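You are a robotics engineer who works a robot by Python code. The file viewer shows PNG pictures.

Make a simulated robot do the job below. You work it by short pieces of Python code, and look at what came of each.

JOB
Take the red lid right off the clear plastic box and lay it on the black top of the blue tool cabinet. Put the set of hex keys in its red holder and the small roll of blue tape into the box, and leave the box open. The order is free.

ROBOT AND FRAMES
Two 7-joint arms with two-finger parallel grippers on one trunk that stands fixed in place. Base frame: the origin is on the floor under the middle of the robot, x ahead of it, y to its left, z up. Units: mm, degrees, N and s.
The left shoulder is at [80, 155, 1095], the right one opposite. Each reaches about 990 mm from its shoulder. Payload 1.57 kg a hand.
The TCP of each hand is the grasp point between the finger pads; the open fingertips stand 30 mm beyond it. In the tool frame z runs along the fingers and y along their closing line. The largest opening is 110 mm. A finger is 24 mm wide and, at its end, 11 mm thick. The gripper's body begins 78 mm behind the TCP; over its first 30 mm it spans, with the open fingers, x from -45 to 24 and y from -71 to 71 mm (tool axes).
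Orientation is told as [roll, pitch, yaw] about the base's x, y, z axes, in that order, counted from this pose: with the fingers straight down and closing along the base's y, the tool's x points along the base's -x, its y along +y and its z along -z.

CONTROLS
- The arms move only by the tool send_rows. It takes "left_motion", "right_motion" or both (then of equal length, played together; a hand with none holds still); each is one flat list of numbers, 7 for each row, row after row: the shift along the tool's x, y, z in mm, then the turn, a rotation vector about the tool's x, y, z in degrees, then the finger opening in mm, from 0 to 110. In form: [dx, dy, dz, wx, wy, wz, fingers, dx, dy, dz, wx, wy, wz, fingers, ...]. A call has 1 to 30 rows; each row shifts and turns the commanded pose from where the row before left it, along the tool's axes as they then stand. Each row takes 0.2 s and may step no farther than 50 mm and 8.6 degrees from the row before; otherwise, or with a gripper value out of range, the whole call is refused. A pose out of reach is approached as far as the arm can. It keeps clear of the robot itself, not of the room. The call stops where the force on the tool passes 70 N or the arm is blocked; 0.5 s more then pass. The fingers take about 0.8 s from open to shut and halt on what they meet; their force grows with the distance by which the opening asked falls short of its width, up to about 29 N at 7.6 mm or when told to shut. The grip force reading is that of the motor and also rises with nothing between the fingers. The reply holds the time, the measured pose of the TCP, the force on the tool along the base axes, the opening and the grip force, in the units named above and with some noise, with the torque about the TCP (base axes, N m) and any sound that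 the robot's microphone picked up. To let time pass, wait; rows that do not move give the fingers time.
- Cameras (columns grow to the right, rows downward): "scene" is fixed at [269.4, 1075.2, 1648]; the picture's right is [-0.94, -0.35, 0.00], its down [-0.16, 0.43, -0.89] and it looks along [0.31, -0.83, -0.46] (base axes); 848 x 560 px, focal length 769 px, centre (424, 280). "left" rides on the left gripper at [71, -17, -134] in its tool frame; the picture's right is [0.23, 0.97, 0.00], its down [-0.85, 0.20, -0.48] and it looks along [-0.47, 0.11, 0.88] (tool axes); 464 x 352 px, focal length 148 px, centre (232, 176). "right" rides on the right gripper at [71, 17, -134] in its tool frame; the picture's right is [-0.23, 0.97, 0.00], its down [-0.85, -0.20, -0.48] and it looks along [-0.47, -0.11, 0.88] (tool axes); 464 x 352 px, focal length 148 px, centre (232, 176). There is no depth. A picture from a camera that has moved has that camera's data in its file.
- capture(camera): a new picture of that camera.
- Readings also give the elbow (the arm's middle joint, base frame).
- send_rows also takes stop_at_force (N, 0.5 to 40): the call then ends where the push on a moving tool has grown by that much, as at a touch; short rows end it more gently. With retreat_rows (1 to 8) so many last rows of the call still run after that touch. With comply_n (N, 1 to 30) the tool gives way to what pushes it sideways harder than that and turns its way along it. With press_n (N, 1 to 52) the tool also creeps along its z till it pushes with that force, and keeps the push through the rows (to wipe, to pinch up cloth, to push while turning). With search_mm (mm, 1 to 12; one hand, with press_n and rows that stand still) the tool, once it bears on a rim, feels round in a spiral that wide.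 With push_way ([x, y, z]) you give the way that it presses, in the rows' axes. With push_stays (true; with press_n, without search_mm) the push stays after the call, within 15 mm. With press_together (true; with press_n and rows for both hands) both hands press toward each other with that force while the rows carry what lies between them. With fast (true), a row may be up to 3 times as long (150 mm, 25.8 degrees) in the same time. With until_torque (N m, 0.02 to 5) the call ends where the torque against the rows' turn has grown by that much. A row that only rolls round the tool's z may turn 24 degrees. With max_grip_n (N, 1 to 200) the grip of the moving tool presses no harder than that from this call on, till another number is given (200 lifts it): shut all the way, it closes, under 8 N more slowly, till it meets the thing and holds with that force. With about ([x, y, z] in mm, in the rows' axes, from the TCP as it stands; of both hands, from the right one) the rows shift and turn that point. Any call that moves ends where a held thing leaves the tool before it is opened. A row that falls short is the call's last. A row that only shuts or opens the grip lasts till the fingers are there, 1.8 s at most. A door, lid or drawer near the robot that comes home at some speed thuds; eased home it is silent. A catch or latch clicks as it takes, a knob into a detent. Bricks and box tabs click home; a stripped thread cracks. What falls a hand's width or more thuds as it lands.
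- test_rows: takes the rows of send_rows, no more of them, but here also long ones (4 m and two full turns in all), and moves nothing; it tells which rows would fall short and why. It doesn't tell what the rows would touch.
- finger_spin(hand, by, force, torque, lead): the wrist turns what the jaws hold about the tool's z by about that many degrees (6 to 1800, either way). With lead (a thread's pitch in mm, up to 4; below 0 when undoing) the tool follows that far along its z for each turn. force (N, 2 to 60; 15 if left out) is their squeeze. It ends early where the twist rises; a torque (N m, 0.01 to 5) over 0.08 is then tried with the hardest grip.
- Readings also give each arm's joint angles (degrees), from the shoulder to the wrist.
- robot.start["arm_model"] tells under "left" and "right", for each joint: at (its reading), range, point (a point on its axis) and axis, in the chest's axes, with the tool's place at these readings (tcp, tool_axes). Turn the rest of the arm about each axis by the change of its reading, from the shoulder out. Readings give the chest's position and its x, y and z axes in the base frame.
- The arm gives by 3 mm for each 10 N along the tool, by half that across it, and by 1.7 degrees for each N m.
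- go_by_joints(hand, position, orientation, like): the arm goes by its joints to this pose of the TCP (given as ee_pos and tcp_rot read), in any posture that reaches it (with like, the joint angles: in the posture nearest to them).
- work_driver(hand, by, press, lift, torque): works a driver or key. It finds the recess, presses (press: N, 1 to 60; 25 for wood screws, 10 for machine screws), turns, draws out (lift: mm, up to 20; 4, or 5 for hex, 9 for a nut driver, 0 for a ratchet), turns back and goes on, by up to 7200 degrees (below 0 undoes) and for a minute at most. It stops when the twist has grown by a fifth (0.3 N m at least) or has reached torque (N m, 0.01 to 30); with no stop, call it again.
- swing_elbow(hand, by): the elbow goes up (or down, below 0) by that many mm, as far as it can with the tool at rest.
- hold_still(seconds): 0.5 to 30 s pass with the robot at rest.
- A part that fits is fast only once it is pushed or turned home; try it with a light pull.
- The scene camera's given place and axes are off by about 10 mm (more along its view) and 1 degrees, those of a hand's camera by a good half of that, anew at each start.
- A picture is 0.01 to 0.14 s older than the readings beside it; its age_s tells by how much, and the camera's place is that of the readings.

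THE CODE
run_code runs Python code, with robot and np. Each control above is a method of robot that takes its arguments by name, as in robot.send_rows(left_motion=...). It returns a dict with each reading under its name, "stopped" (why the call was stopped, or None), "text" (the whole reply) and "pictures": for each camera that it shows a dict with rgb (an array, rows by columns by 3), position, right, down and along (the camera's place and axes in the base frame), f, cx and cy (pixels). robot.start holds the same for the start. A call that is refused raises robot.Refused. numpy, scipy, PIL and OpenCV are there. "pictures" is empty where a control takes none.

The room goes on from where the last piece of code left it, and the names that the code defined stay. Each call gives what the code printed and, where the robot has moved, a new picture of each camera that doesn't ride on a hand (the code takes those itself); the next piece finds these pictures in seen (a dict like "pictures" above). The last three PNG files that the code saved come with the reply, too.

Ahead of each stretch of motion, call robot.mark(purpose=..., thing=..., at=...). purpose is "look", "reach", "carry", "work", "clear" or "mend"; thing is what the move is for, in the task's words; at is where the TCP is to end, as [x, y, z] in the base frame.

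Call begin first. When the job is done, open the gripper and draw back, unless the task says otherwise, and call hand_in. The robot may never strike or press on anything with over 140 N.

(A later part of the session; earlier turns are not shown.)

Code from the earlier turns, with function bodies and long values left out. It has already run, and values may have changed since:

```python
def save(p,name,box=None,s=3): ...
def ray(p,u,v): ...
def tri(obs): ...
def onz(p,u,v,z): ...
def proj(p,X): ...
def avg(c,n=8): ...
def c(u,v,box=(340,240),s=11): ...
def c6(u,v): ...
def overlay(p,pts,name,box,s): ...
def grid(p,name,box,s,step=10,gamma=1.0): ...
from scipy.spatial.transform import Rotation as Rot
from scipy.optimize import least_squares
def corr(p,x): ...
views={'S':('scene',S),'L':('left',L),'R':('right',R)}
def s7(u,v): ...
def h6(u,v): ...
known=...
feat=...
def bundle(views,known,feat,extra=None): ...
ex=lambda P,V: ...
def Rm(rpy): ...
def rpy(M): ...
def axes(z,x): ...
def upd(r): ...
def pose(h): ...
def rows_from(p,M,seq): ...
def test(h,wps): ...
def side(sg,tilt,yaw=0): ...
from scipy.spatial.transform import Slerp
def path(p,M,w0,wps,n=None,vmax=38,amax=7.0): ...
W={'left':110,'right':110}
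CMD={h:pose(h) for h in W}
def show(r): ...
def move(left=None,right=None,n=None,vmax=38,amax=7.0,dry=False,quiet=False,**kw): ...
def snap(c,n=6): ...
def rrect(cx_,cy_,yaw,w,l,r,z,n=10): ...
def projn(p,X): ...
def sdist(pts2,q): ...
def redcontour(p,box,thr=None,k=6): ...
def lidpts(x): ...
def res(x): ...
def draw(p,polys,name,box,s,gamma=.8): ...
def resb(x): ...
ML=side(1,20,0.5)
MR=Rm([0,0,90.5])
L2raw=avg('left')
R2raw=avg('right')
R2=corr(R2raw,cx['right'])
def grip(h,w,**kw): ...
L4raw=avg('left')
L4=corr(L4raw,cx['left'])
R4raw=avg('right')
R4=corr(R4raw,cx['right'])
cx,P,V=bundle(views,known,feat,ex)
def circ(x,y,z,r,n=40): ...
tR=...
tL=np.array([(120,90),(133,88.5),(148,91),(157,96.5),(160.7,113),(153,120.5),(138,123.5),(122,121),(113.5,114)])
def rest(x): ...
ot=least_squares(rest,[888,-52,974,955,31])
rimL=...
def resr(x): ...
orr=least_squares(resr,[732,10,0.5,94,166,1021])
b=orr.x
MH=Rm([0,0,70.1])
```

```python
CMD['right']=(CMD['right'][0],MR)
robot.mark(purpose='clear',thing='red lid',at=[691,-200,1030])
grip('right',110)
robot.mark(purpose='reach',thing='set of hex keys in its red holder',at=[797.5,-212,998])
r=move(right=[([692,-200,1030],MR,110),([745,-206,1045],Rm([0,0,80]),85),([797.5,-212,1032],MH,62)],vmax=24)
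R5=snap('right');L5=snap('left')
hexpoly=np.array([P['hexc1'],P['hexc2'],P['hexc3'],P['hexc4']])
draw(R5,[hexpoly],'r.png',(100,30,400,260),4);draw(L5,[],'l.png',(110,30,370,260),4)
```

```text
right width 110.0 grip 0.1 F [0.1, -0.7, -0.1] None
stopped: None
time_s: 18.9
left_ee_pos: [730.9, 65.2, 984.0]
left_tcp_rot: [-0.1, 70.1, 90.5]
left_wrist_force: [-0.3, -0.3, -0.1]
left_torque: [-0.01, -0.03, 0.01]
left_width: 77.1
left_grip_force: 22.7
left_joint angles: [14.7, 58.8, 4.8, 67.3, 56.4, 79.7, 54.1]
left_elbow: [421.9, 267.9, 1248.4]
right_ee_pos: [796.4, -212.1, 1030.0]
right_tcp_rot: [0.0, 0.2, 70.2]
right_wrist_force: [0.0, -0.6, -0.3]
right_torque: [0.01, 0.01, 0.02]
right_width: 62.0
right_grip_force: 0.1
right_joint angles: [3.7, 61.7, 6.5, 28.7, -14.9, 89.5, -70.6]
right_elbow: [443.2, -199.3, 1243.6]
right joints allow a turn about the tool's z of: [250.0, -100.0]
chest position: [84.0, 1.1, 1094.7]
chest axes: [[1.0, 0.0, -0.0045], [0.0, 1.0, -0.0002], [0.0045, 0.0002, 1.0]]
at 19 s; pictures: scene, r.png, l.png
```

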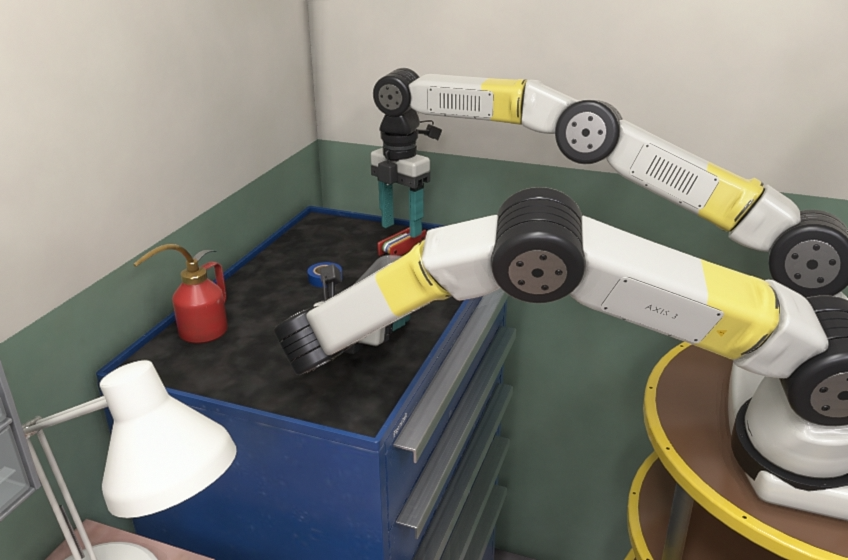

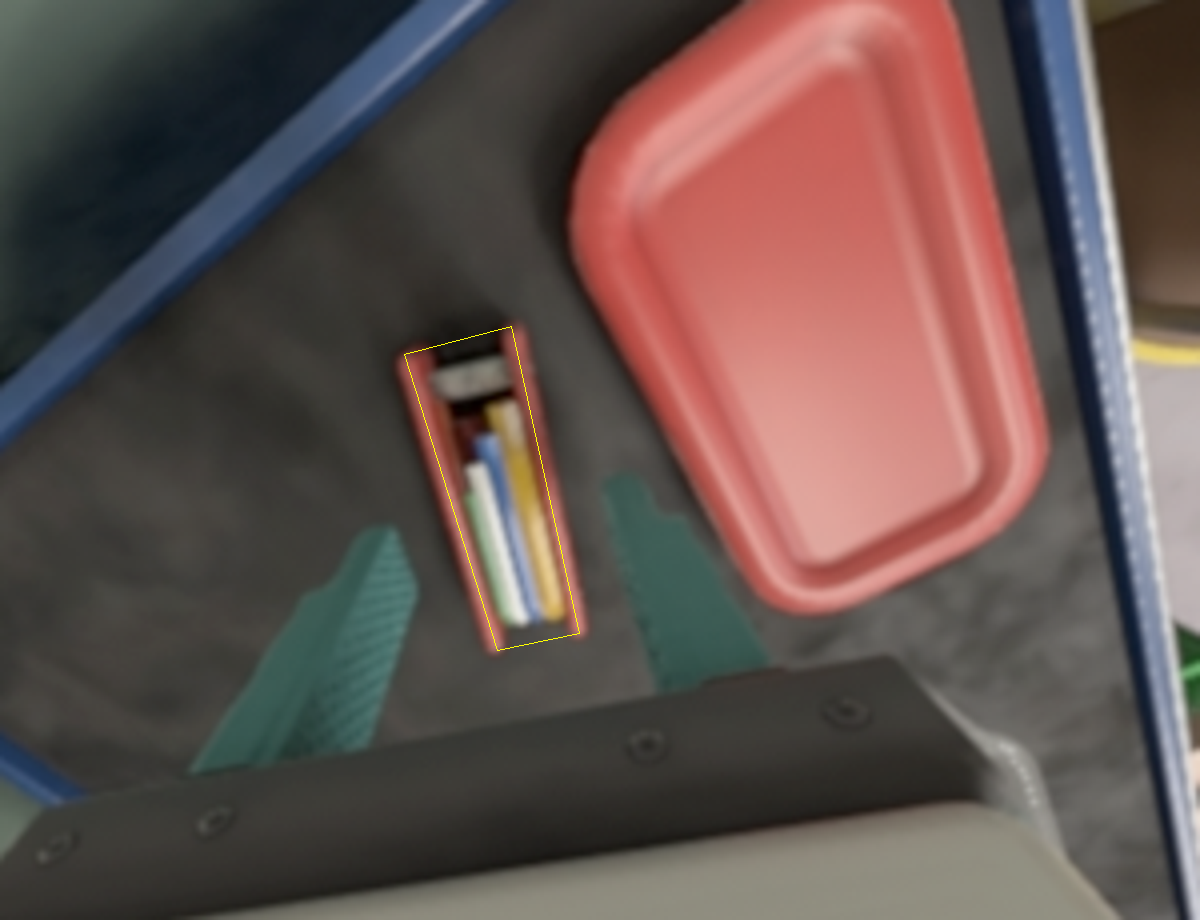

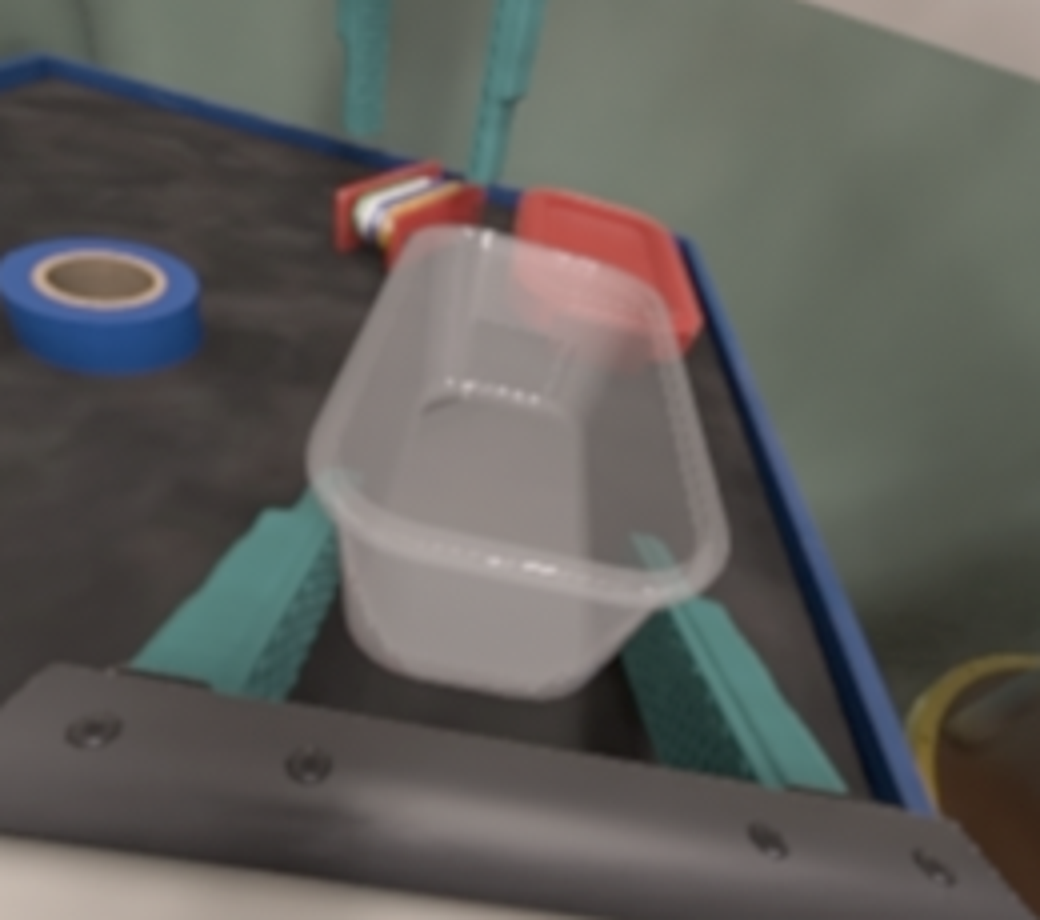

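```python
r=move(right=[([798,-212,999],MH,52)],n=4,quiet=True);print(r['stopped'],r['right_ee_pos'],r['right_wrist_force'])
r=grip('right',20)
if 28<r['right_width']<40:
    robot.mark(purpose='carry',thing='set of hex keys in its red holder',at=[732,11,1000])
    r=move(right=[([794,-208,1035],MH,20),([768,-145,1078],Rm([0,0,78]),20),([738,-20,1082],MR,20),([733,11,1072],MR,20)],vmax=30)
R6=snap('right');L6=snap('left')
rim=[rrect(732,11,.3,88,162,26,1020),rrect(732,11,.3,76,150,20,1020)]
draw(R6,rim,'r.png',(100,30,400,260),4);draw(L6,rim,'l.png',(110,0,370,230),4)
```

```text
None [798.0, -209.3, 997.8] [-0.2, 0.6, 0.4]
right width 35.5 grip 23.0 F [0.9, -0.6, 1.8] None
stopped: None
time_s: 24.7
left_ee_pos: [730.9, 65.7, 984.0]
left_tcp_rot: [-0.1, 70.1, 90.5]
left_wrist_force: [0.5, -0.4, -0.3]
left_torque: [0.01, -0.02, 0.02]
left_width: 77.1
left_grip_force: 22.9
left_joint angles: [14.7, 58.8, 4.8, 67.2, 56.4, 79.7, 54.1]
left_elbow: [421.9, 267.9, 1248.4]
right_ee_pos: [731.3, 11.5, 1070.4]
right_tcp_rot: [0.1, 0.1, 90.3]
right_wrist_force: [0.4, -0.8, -1.4]
right_torque: [0.01, -0.02, 0.0]
right_width: 35.5
right_grip_force: 23.1
right_joint angles: [-12.9, 51.0, 10.4, 49.7, -16.8, 83.3, -68.2]
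right_elbow: [401.8, -110.6, 1318.8]
right joints allow a turn about the tool's z of: [260.0, -110.0]
chest position: [84.0, 1.7, 1094.7]
chest axes: [[1.0, 0.0, -0.0044], [-0.0001, 1.0, -0.0007], [0.0044, 0.0007, 1.0]]
at 25 s; pictures: scene, r.png, l.png
```

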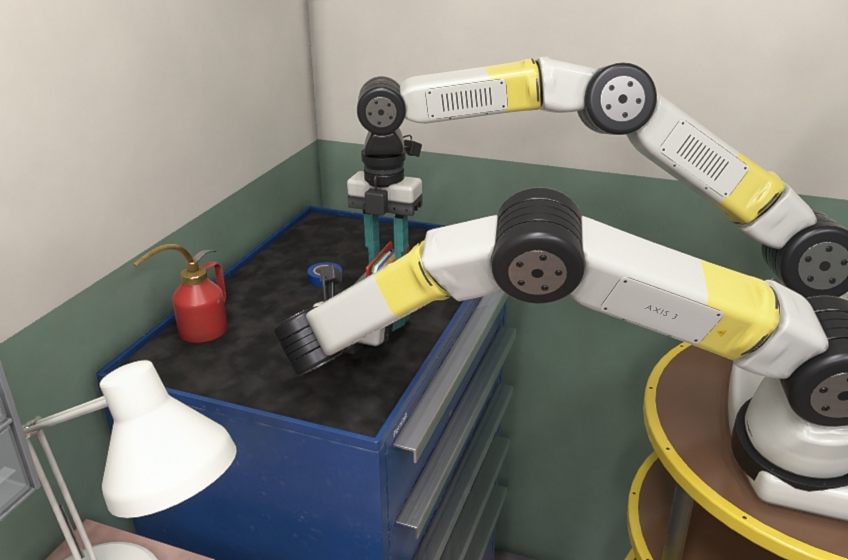

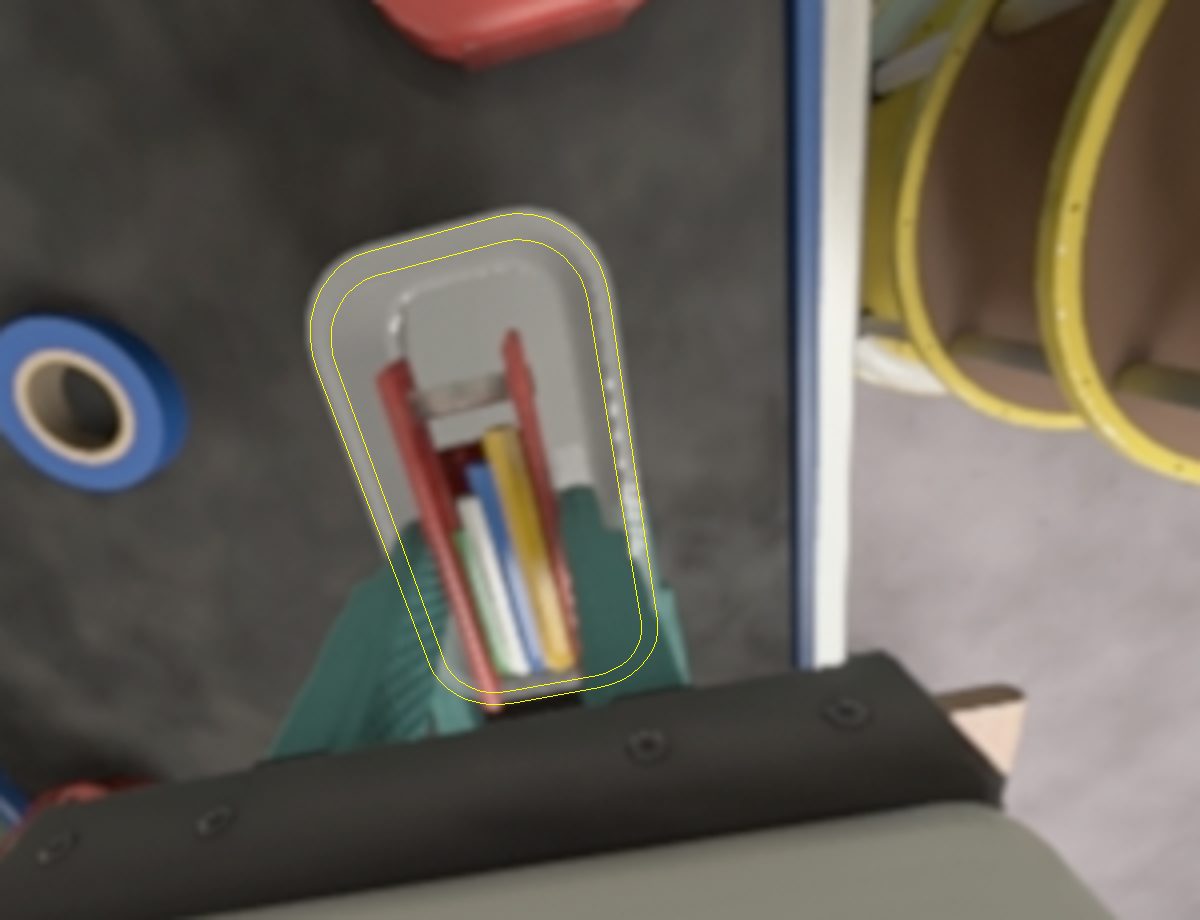

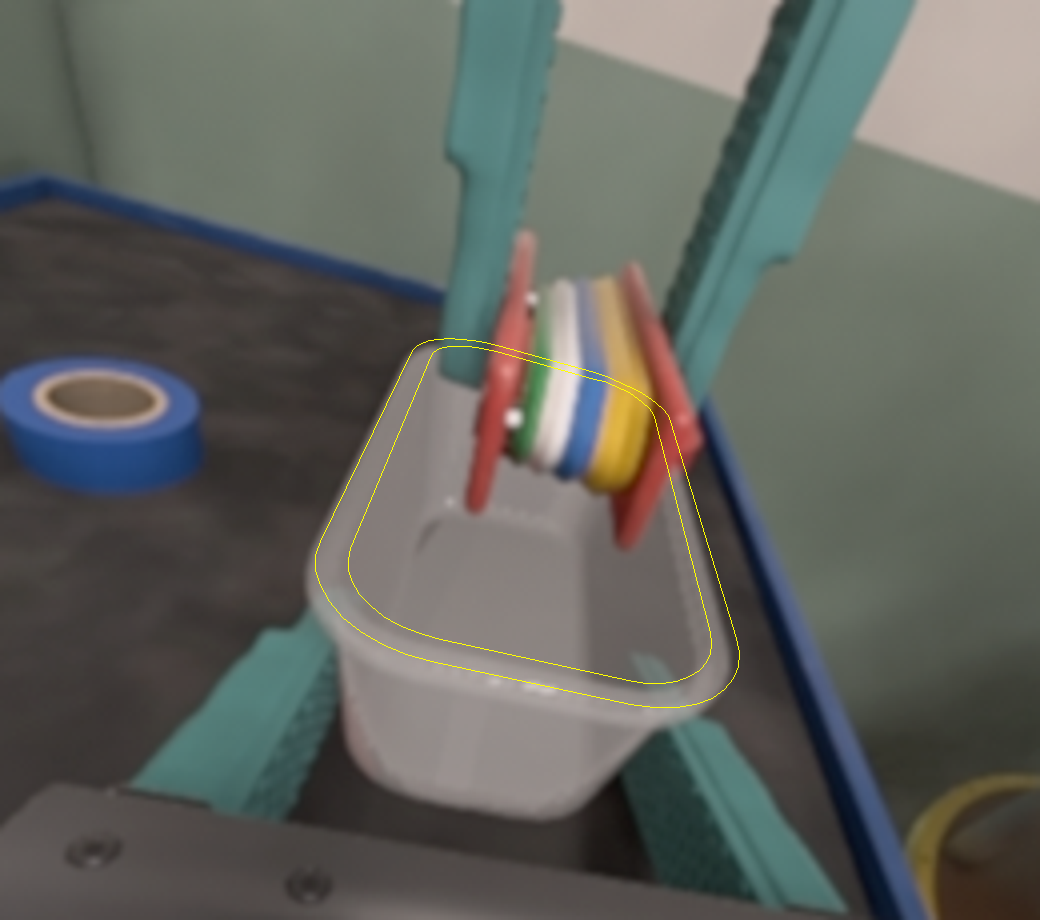

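```python
def ony(p,u,v,y):
    o,d=ray(p,u,v);return (o+d*(y-o[1])/d[1]).round(1)
a=[ony(L6,110+u/4-.5,v/4-.5,23.5) for u,v in [(447,155),(795,258),(463,5),(912,5),(441,368),(707,400)]];print(a)
print([onz(L6,110+u/4-.5,v/4-.5,1019) for u,v in [(309,565),(338,560),(728,665),(700,655)]])
r=move(right=[([734,13,1016],MR,20)],n=6,quiet=True);print(r['stopped'],r['right_ee_pos'],r['right_wrist_force'])
if not r['stopped'] and np.linalg.norm(r['right_wrist_force'])<4:
    r=move(right=[([734,13,992],MR,20)],n=7,stop_at_force=3)
R6=snap('right');L6=snap('left')
draw(R6,[],'r.png',(100,30,400,260),4);draw(L6,[],'l.png',(110,0,370,230),4)
```

```text
[array([ 765.5,   23.5, 1075.7]), array([ 699. ,   23.5, 1076.6]), array([ 765.9,   23.5, 1093.1]), array([ 700.3,   23.5, 1107.7]), array([ 761. ,   23.5, 1041.4]), array([ 702.6,   23.5, 1049.5])]
[array([ 776. ,   72.8, 1019. ]), array([ 771.4,   69.3, 1019. ]), array([ 690.7,   73.7, 1019. ]), array([ 696.7,   72.6, 1019. ])]
None [732.5, 14.3, 1015.1] [0.3, -0.5, -3.0]
stopped: stopped in row 6 (right hand): the force on the tool changed by as much as was asked; the commanded pose now lies on the row's line, as far along as the tool got
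time_s: 27.9
left_ee_pos: [730.9, 65.7, 983.9]
left_tcp_rot: [-0.2, 70.1, 90.5]
left_wrist_force: [0.0, -0.5, 0.1]
left_torque: [-0.02, -0.01, 0.01]
left_width: 77.1
left_grip_force: 23.1
left_joint angles: [14.7, 58.8, 4.8, 67.2, 56.4, 79.7, 54.1]
left_elbow: [421.9, 267.9, 1248.4]
right_ee_pos: [732.7, 13.5, 1003.1]
right_tcp_rot: [0.1, 0.0, 90.3]
right_wrist_force: [-0.1, -0.2, 0.5]
right_torque: [0.03, -0.01, -0.06]
right_width: 35.5
right_grip_force: 23.2
right_joint angles: [-11.9, 53.1, 9.9, 57.1, -17.4, 73.8, -66.9]
right_elbow: [411.3, -115.4, 1310.4]
right joints allow a turn about the tool's z of: [270.0, -120.0]
chest position: [83.9, 1.6, 1094.7]
chest axes: [[1.0, 0.0, -0.0044], [0.0, 1.0, -0.0007], [0.0044, 0.0007, 1.0]]
stopped in row 6 (right hand): the force on the tool changed by as much as was asked; the commanded pose now lies on the row's line, as far along as the tool got
at 28 s; pictures: scene, r.png, l.png
```

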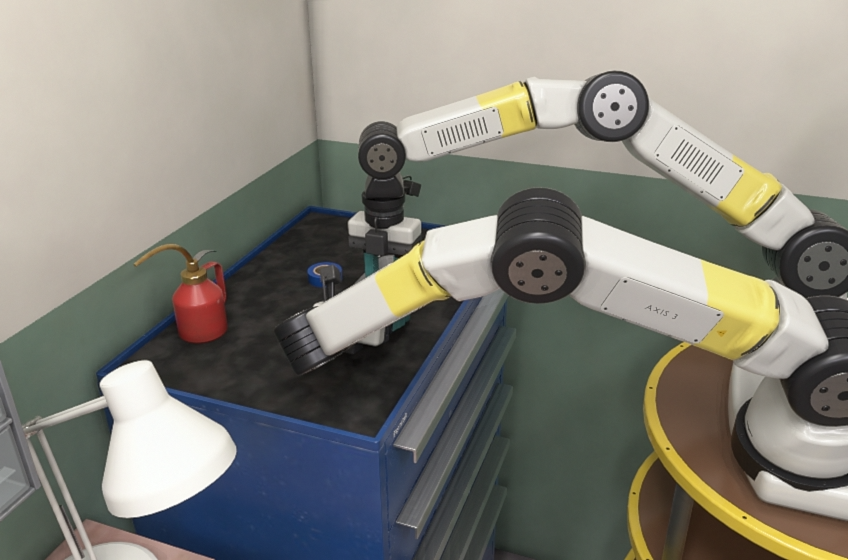

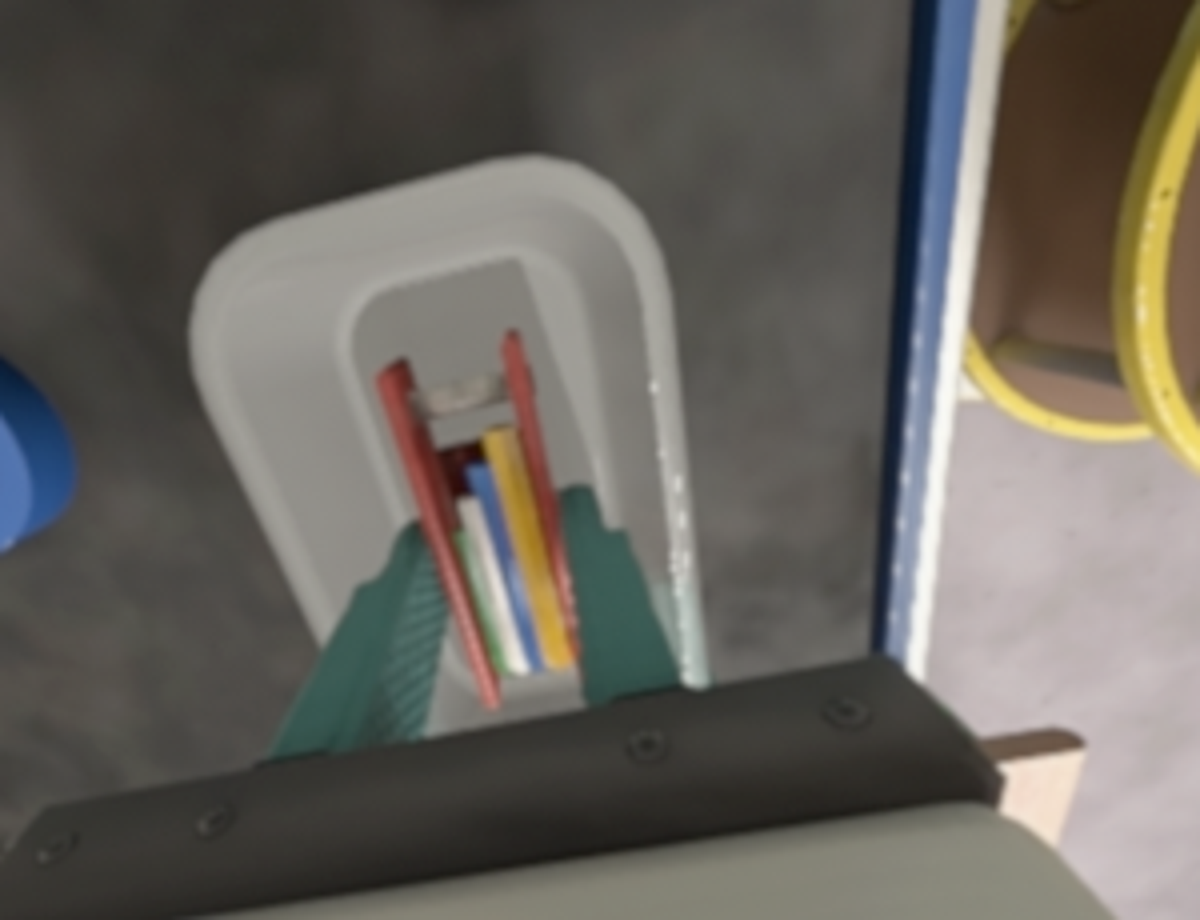

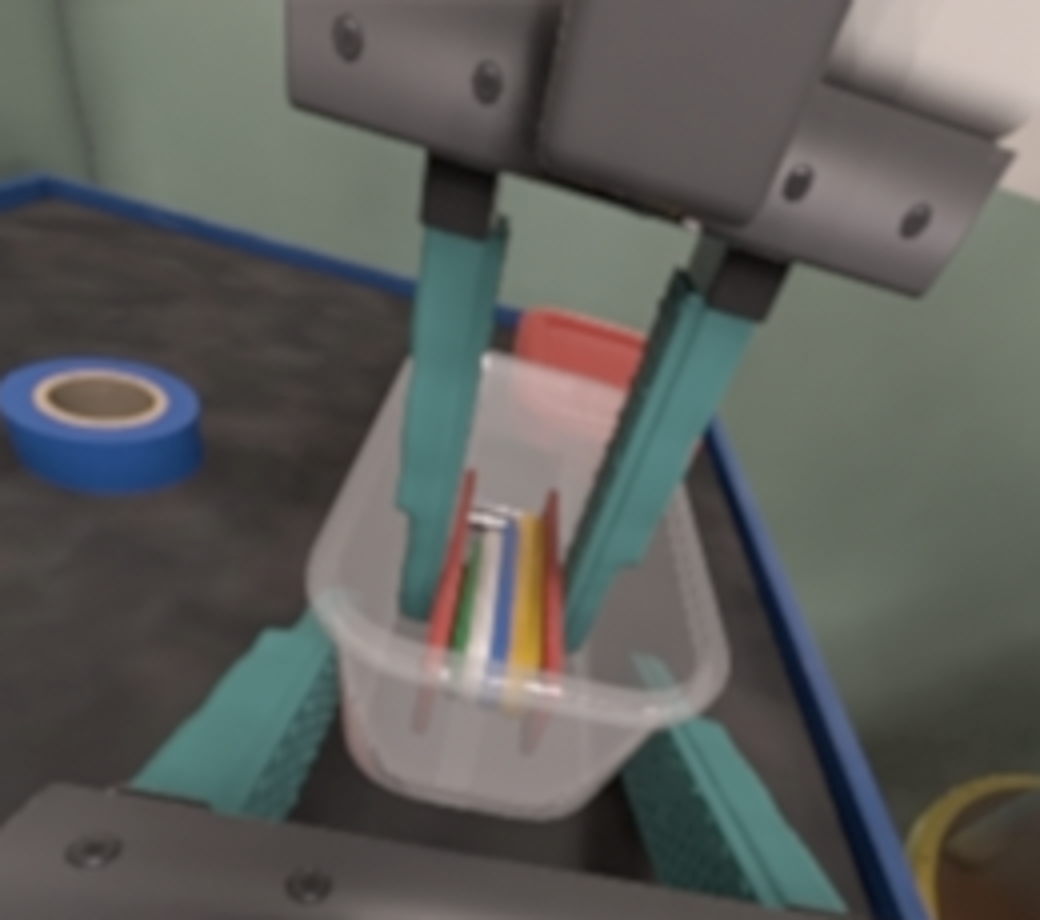

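```python
CMD['right']=(CMD['right'][0],MR)
robot.mark(purpose='clear',thing='set of hex keys in its red holder',at=[733,13,1058])
grip('right',42.5)
r=move(right=[([732.7,13.5,1056],MR,42.5)],n=4,quiet=True);print(r['stopped'],r['right_ee_pos'],r['right_wrist_force'])
MT=Rm([0,-20,0])
robot.mark(purpose='reach',thing='small roll of blue tape',at=[880.5,-49,993])
mid=Slerp([0,1],Rot.from_matrix([MR,MT]))(0.5).as_matrix()
r=move(right=[([795,-18,1072],mid,70),([868,-49,1028],MT,90)],amax=7.8)
R7raw=avg('right');R7=corr(R7raw,cx['right']);L7=snap('left')
tp=[circ(886.5,-49,975,32),circ(886.5,-49,957,32)]
draw(R7,tp,'r.png',(100,30,400,260),4);draw(L7,tp,'l.png',(80,0,340,230),4)
```

```text
right width 42.2 grip 0.1 F [-2.5, -0.1, 0.2] None
None [733.4, 12.6, 1056.5] [0.4, -0.6, -0.4]
stopped: None
time_s: 33.1
left_ee_pos: [731.9, 65.2, 983.5]
left_tcp_rot: [-0.2, 70.1, 90.4]
left_wrist_force: [0.4, 0.4, -0.3]
left_torque: [0.02, -0.04, 0.02]
left_width: 77.1
left_grip_force: 23.1
left_joint angles: [14.8, 58.8, 4.8, 67.3, 56.4, 79.7, 54.1]
left_elbow: [424.7, 267.7, 1249.3]
right_ee_pos: [869.1, -50.0, 1027.9]
right_tcp_rot: [0.0, -19.8, -0.2]
right_wrist_force: [0.2, 0.4, -0.4]
right_torque: [-0.02, 0.04, 0.02]
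right_width: 90.3
right_grip_force: 0.1
right_joint angles: [-12.6, 61.7, -6.9, 35.9, -6.8, 64.3, 10.9]
right_elbow: [434.3, -107.2, 1259.7]
right joints allow a turn about the tool's z of: [170.0, -190.0]
chest position: [84.1, 1.6, 1094.7]
chest axes: [[1.0, 0.0, -0.0046], [0.0, 1.0, -0.0006], [0.0046, 0.0006, 1.0]]
at 33 s; pictures: scene, r.png, l.png
```

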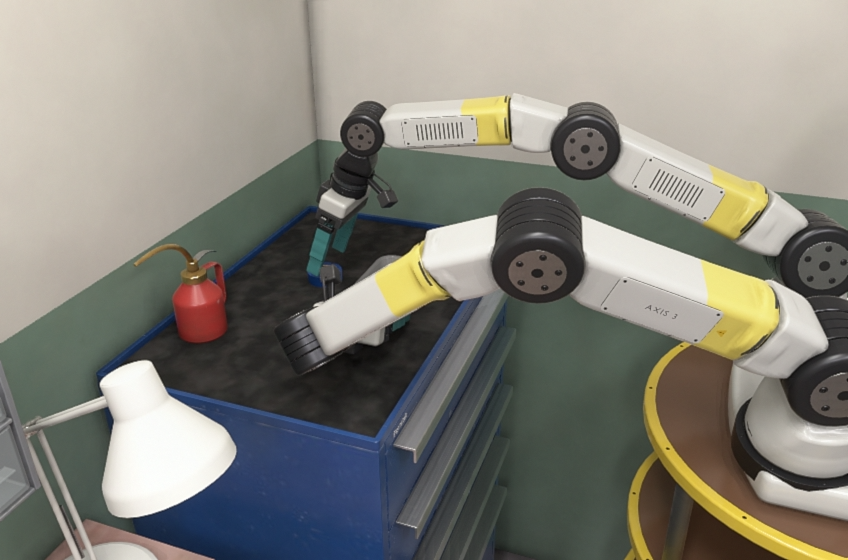

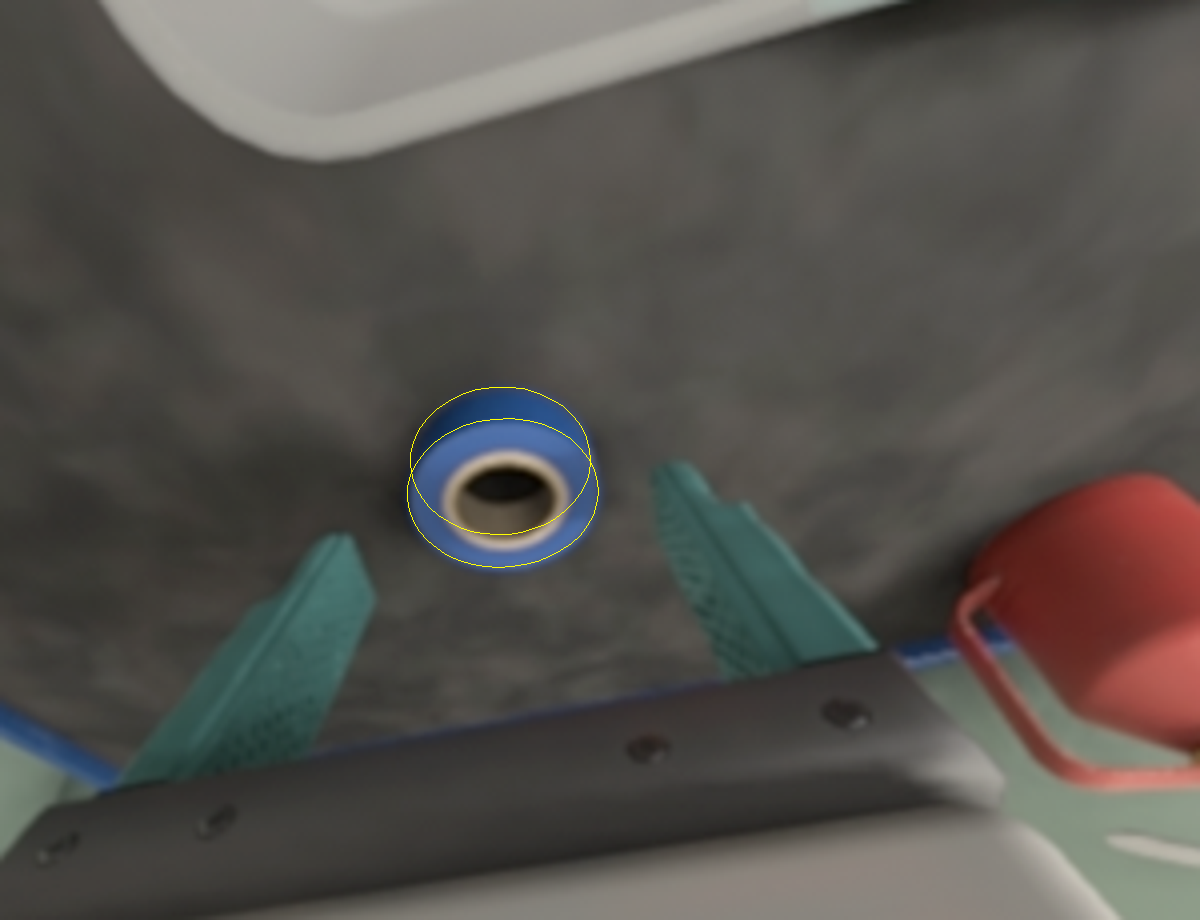

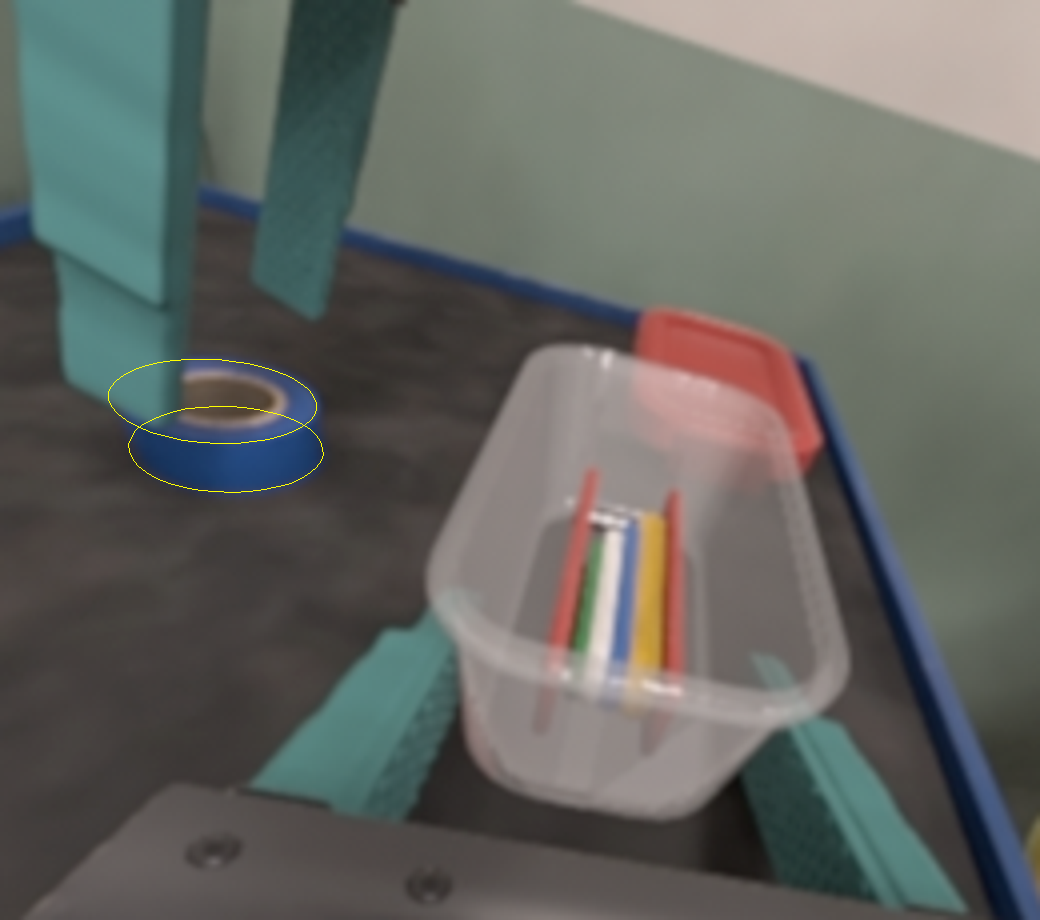

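```python
r=move(right=[([880,-47.5,993],MT,80)],n=4,quiet=True);print(r['stopped'],r['right_ee_pos'],r['right_wrist_force'])
r=grip('right',45)
pick=np.array(r['right_ee_pos'])
if 55<r['right_width']<72:
    robot.mark(purpose='carry',thing='small roll of blue tape',at=[726.5,11,1026])
    r=move(right=[([866,-44,1040],MT,45),([815,-22,1078],MT,45),([745,6,1078],MT,45),([727,11,1064],MT,45)],vmax=28)
R8raw=avg('right');R8=corr(R8raw,cx['right']);L8=snap('left')
d=np.array(r['right_ee_pos'])-pick;print(pick,d)
tp=[circ(887,-48.5,975,32)+d,circ(887,-48.5,957,32)+d]
rim=[rrect(733,11,.3,88,162,26,1020),rrect(733,11,.3,76,150,20,1020)]
draw(R8,tp+rim,'r.png',(100,30,400,260),4);draw(L8,tp+rim,'l.png',(110,0,370,230),4)
```

```text
None [882.1, -46.9, 991.7] [0.1, -0.2, -0.1]
right width 60.9 grip 22.7 F [0.9, -0.3, 1.0] None
stopped: None
time_s: 39.4
left_ee_pos: [731.9, 65.2, 983.5]
left_tcp_rot: [-0.2, 70.1, 90.4]
left_wrist_force: [-0.7, -0.3, -1.1]
left_torque: [-0.05, -0.03, 0.02]
left_width: 77.1
left_grip_force: 22.5
left_joint angles: [14.7, 58.9, 4.8, 67.1, 56.4, 79.7, 54.2]
left_elbow: [425.6, 266.2, 1248.0]
right_ee_pos: [728.9, 12.0, 1063.2]
right_tcp_rot: [-0.2, -19.7, -0.1]
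right_wrist_force: [-0.3, 0.7, -0.4]
right_torque: [0.01, 0.04, 0.02]
right_width: 60.9
right_grip_force: 22.5
right_joint angles: [-25.9, 37.2, -10.5, 79.5, -11.3, 48.0, 23.4]
right_elbow: [321.9, -93.4, 1398.4]
right joints allow a turn about the tool's z of: [190.0, -220.0]
chest position: [83.6, 1.7, 1094.7]
chest axes: [[1.0, 0.0, -0.0041], [0.0, 1.0, -0.0008], [0.0041, 0.0008, 1.0]]
[879.6 -47.  992.1] [-150.7   59.    71.1]
at 39 s; pictures: scene, r.png, l.png
```

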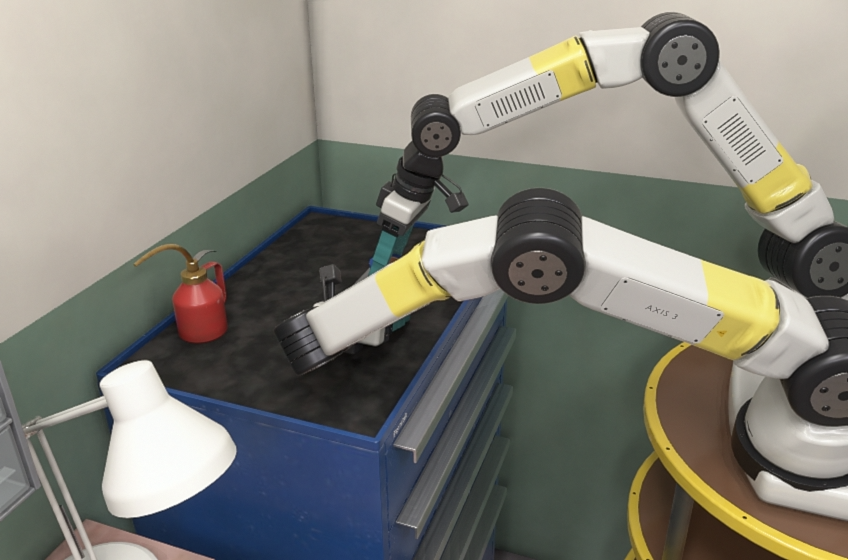

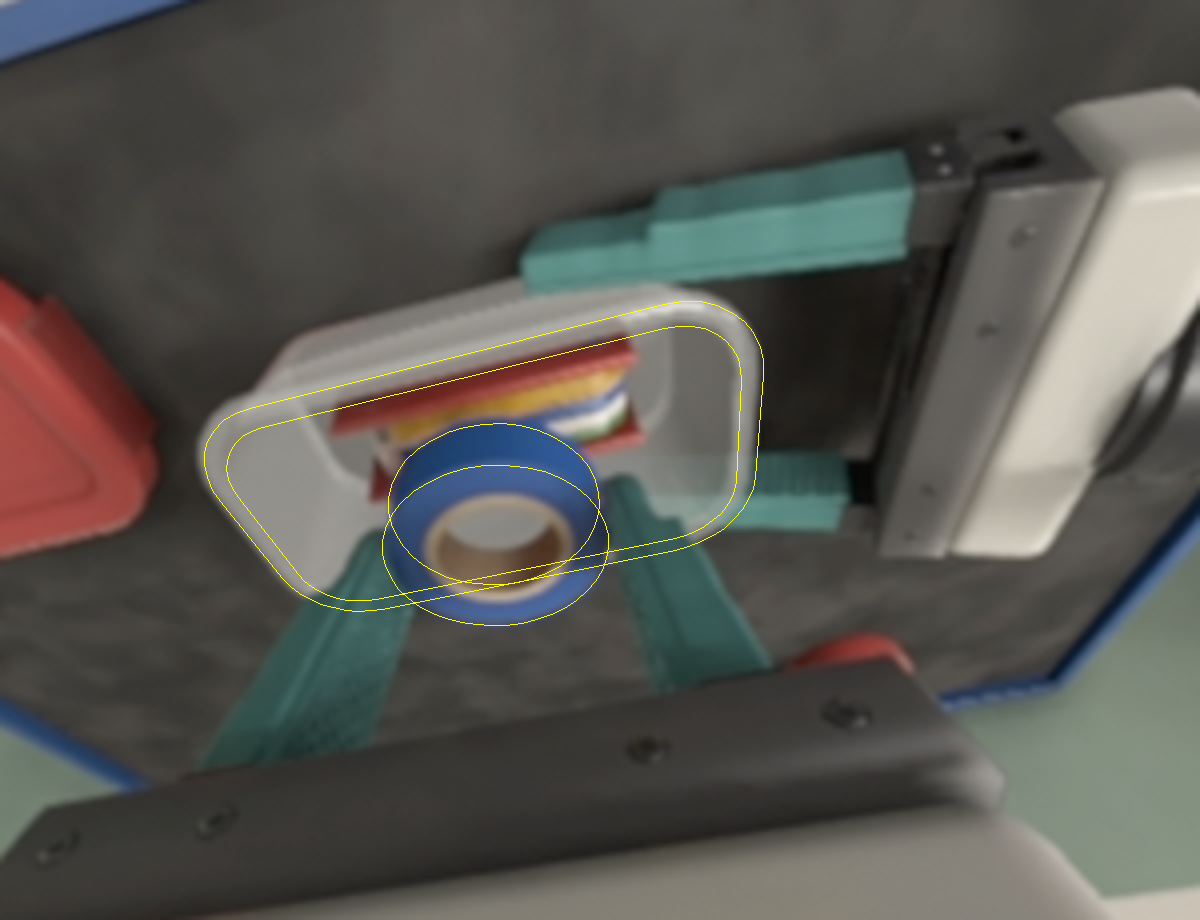

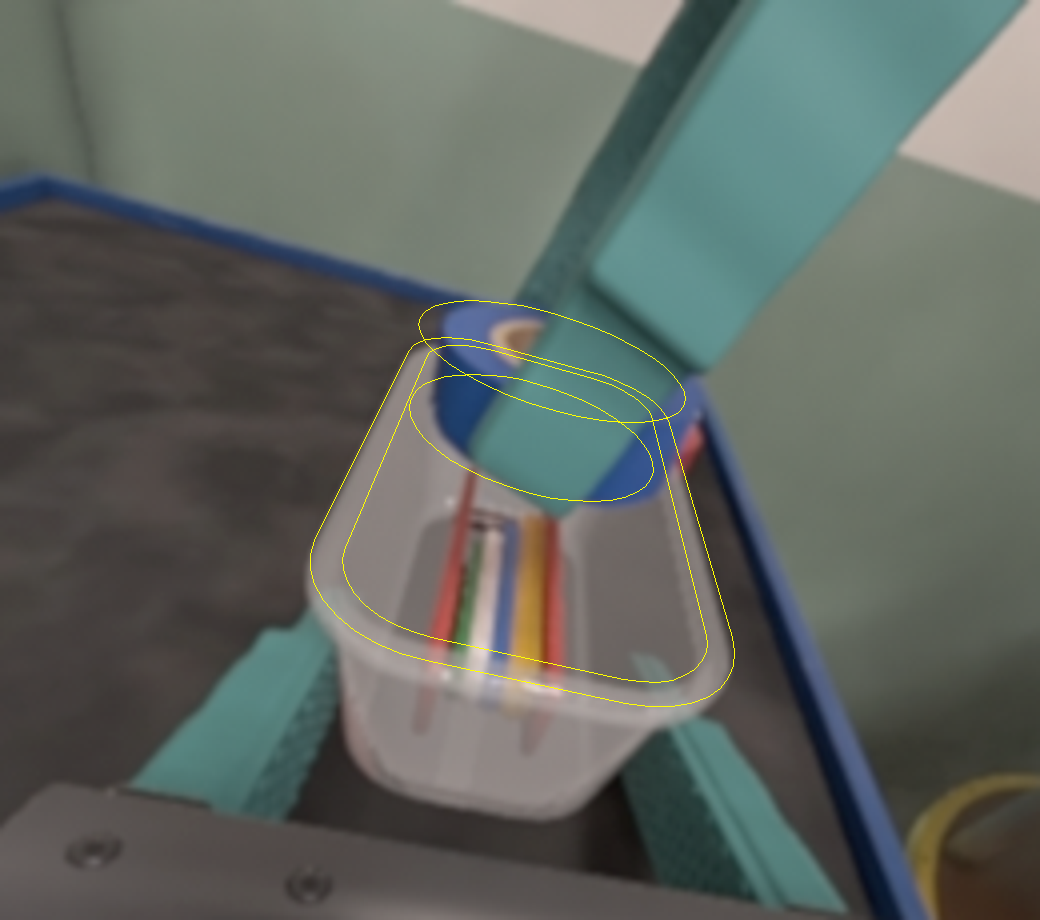

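```python
r=move(right=[([726.5,11,1018],MT,45)],n=8,stop_at_force=2.5)
R9=snap('right');L9=snap('left')
draw(R9,[],'r.png',(100,30,400,260),4);draw(L9,[],'l.png',(110,0,370,230),4)
```

```text
stopped: stopped in row 8 (right hand): the force on the tool changed by as much as was asked; the commanded pose now lies on the row's line, as far along as the tool got
time_s: 41.9
left_ee_pos: [731.9, 65.3, 983.5]
left_tcp_rot: [-0.2, 70.1, 90.4]
left_wrist_force: [-0.3, 0.6, -0.4]
left_torque: [0.04, -0.02, 0.0]
left_width: 77.1
left_grip_force: 22.4
left_joint angles: [14.7, 58.9, 4.8, 67.1, 56.4, 79.7, 54.2]
left_elbow: [425.6, 266.2, 1248.0]
right_ee_pos: [729.2, 11.2, 1023.9]
right_tcp_rot: [-0.2, -19.7, -0.1]
right_wrist_force: [-0.1, -0.9, 0.4]
right_torque: [0.04, -0.05, 0.0]
right_width: 60.9
right_grip_force: 22.7
right_joint angles: [-25.6, 39.2, -10.9, 82.7, -11.5, 42.6, 24.1]
right_elbow: [333.6, -87.7, 1389.5]
right joints allow a turn about the tool's z of: [190.0, -220.0]
chest position: [83.6, 1.7, 1094.7]
chest axes: [[1.0, 0.0, -0.0041], [0.0, 1.0, -0.0007], [0.0041, 0.0007, 1.0]]
stopped in row 8 (right hand): the force on the tool changed by as much as was asked; the commanded pose now lies on the row's line, as far along as the tool got
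at 42 s; pictures: scene, r.png, l.png
```

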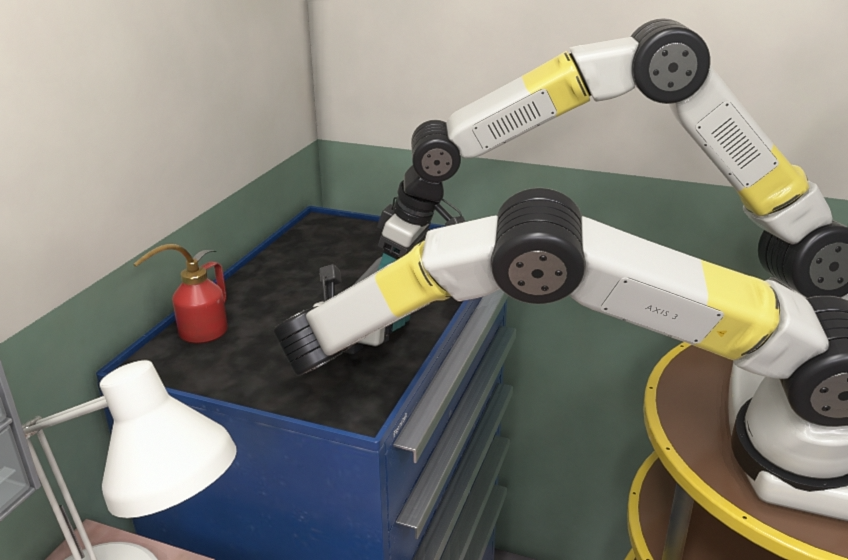

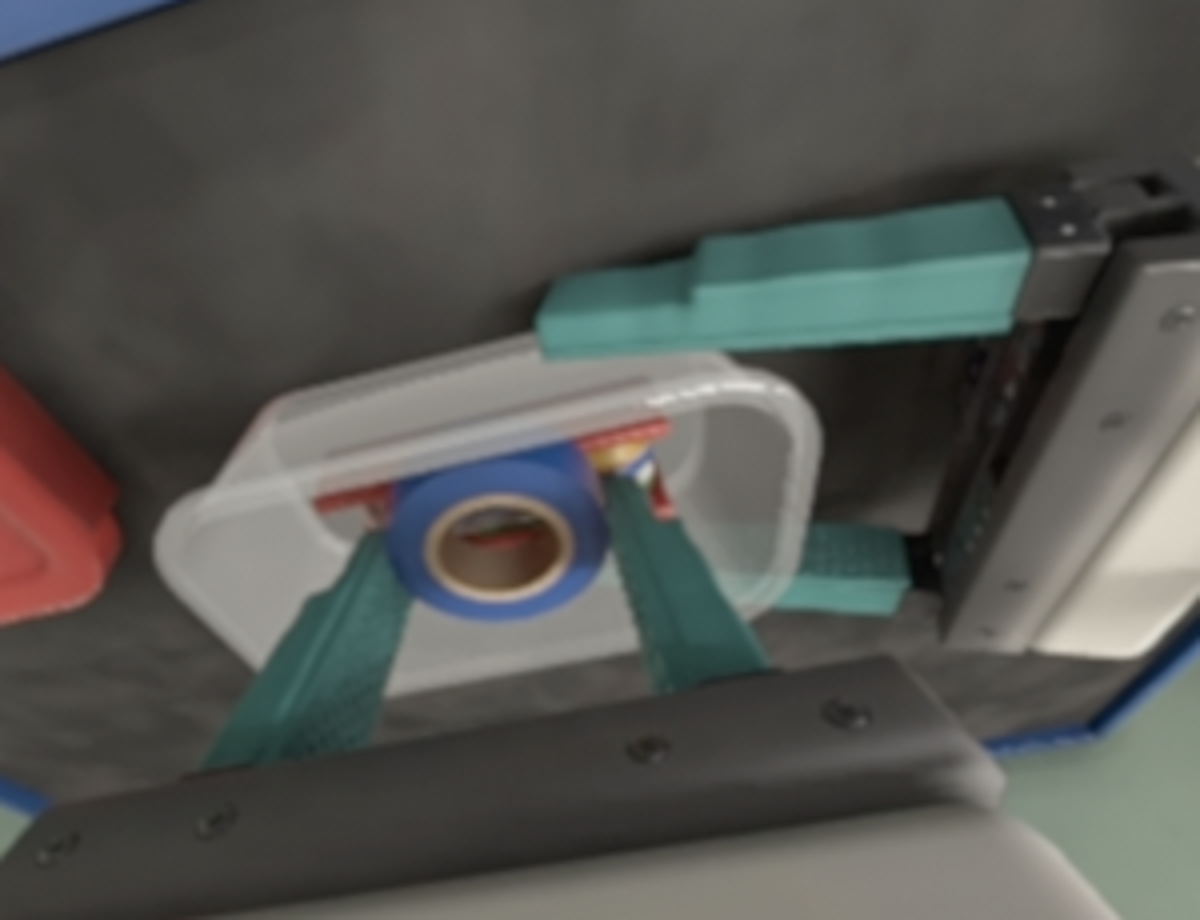

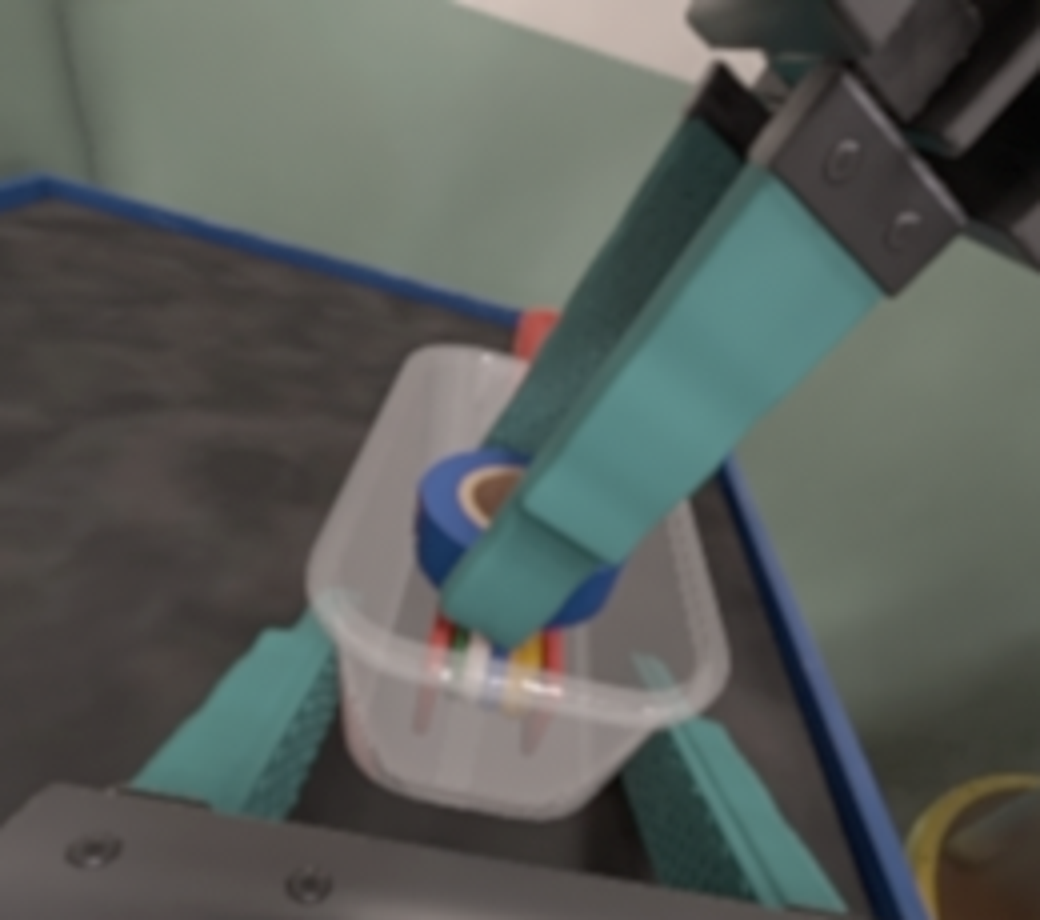

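```python
CMD['right']=(CMD['right'][0],MT)
robot.mark(purpose='clear',thing='small roll of blue tape and clear plastic box',at=[610,-140,1180])
r=upd(robot.send_rows(left_motion=[0,0,0,0,0,0,104],right_motion=[0,0,0,0,0,0,76]));W.update(left=104,right=76)
print(r['stopped'],r['left_width'],r['right_width'],r['left_wrist_force'],r['right_wrist_force'])
```

```text
None 104.1 76.2 [0.0, -0.1, 0.6] [0.5, 0.7, 0.0]
at 43 s; pictures: scene
```

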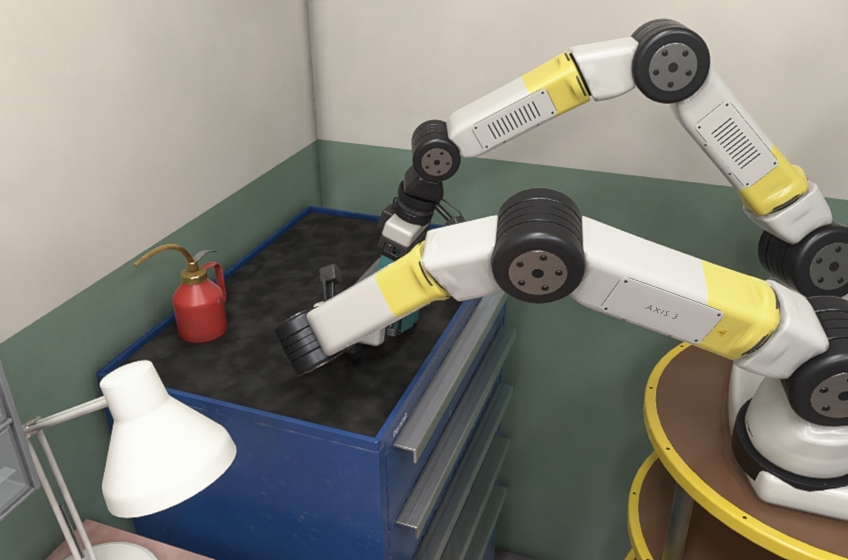

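```python
sl=Slerp([0,1],Rot.from_matrix([ML,Rm([0,0,0])]))
Lw=[([732,135,1000],ML,104),([700,172,1090],sl(0.25).as_matrix(),110),([600,190,1200],sl(0.6).as_matrix(),110)]
Rw=[([722,11,1078],MT,76),([690,-50,1140],MT,95),([650,-130,1175],Rm([0,-10,0]),110)]
move(Lw,Rw,dry=True)
r=move(Lw,Rw)
Sf=snap('scene');Rf=snap('right');Lf=snap('left')
save(Sf,'s.png',(290,195,510,350),5.5);draw(Rf,[],'r.png',(60,60,400,260),4);draw(Lf,[],'l.png',(0,0,464,260),3)
```

```text
left 14 31.606832030163527 6.3895645500684815
right 14 22.360606045792764 2.04286278020741
every row is in reach
stopped: None
time_s: 46.1
left_ee_pos: [599.8, 192.4, 1201.0]
left_tcp_rot: [-16.2, 26.0, 28.2]
left_wrist_force: [0.8, 0.2, -0.3]
left_torque: [0.01, 0.0, -0.02]
left_width: 108.1
left_grip_force: 0.0
left_joint angles: [8.6, 30.4, -0.7, 62.8, 15.8, 103.4, 25.2]
left_elbow: [309.1, 240.3, 1402.4]
right_ee_pos: [648.8, -129.3, 1177.0]
right_tcp_rot: [-0.1, -10.1, 0.1]
right_wrist_force: [0.4, 0.7, -0.7]
right_torque: [0.0, -0.02, 0.01]
right_width: 109.1
right_grip_force: 0.1
right_joint angles: [-15.8, 21.5, -10.3, 81.0, -6.9, 68.5, 7.5]
right_elbow: [256.5, -167.9, 1449.8]
left joints allow a turn about the tool's z of: [240.0, -160.0]
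right joints allow a turn about the tool's z of: [210.0, -190.0]
chest position: [83.9, 0.3, 1094.0]
chest axes: [[1.0, 0.0, -0.0035], [0.0, 1.0, -0.0004], [0.0035, 0.0004, 1.0]]
at 46 s; pictures: scene, s.png, r.png, l.png
```

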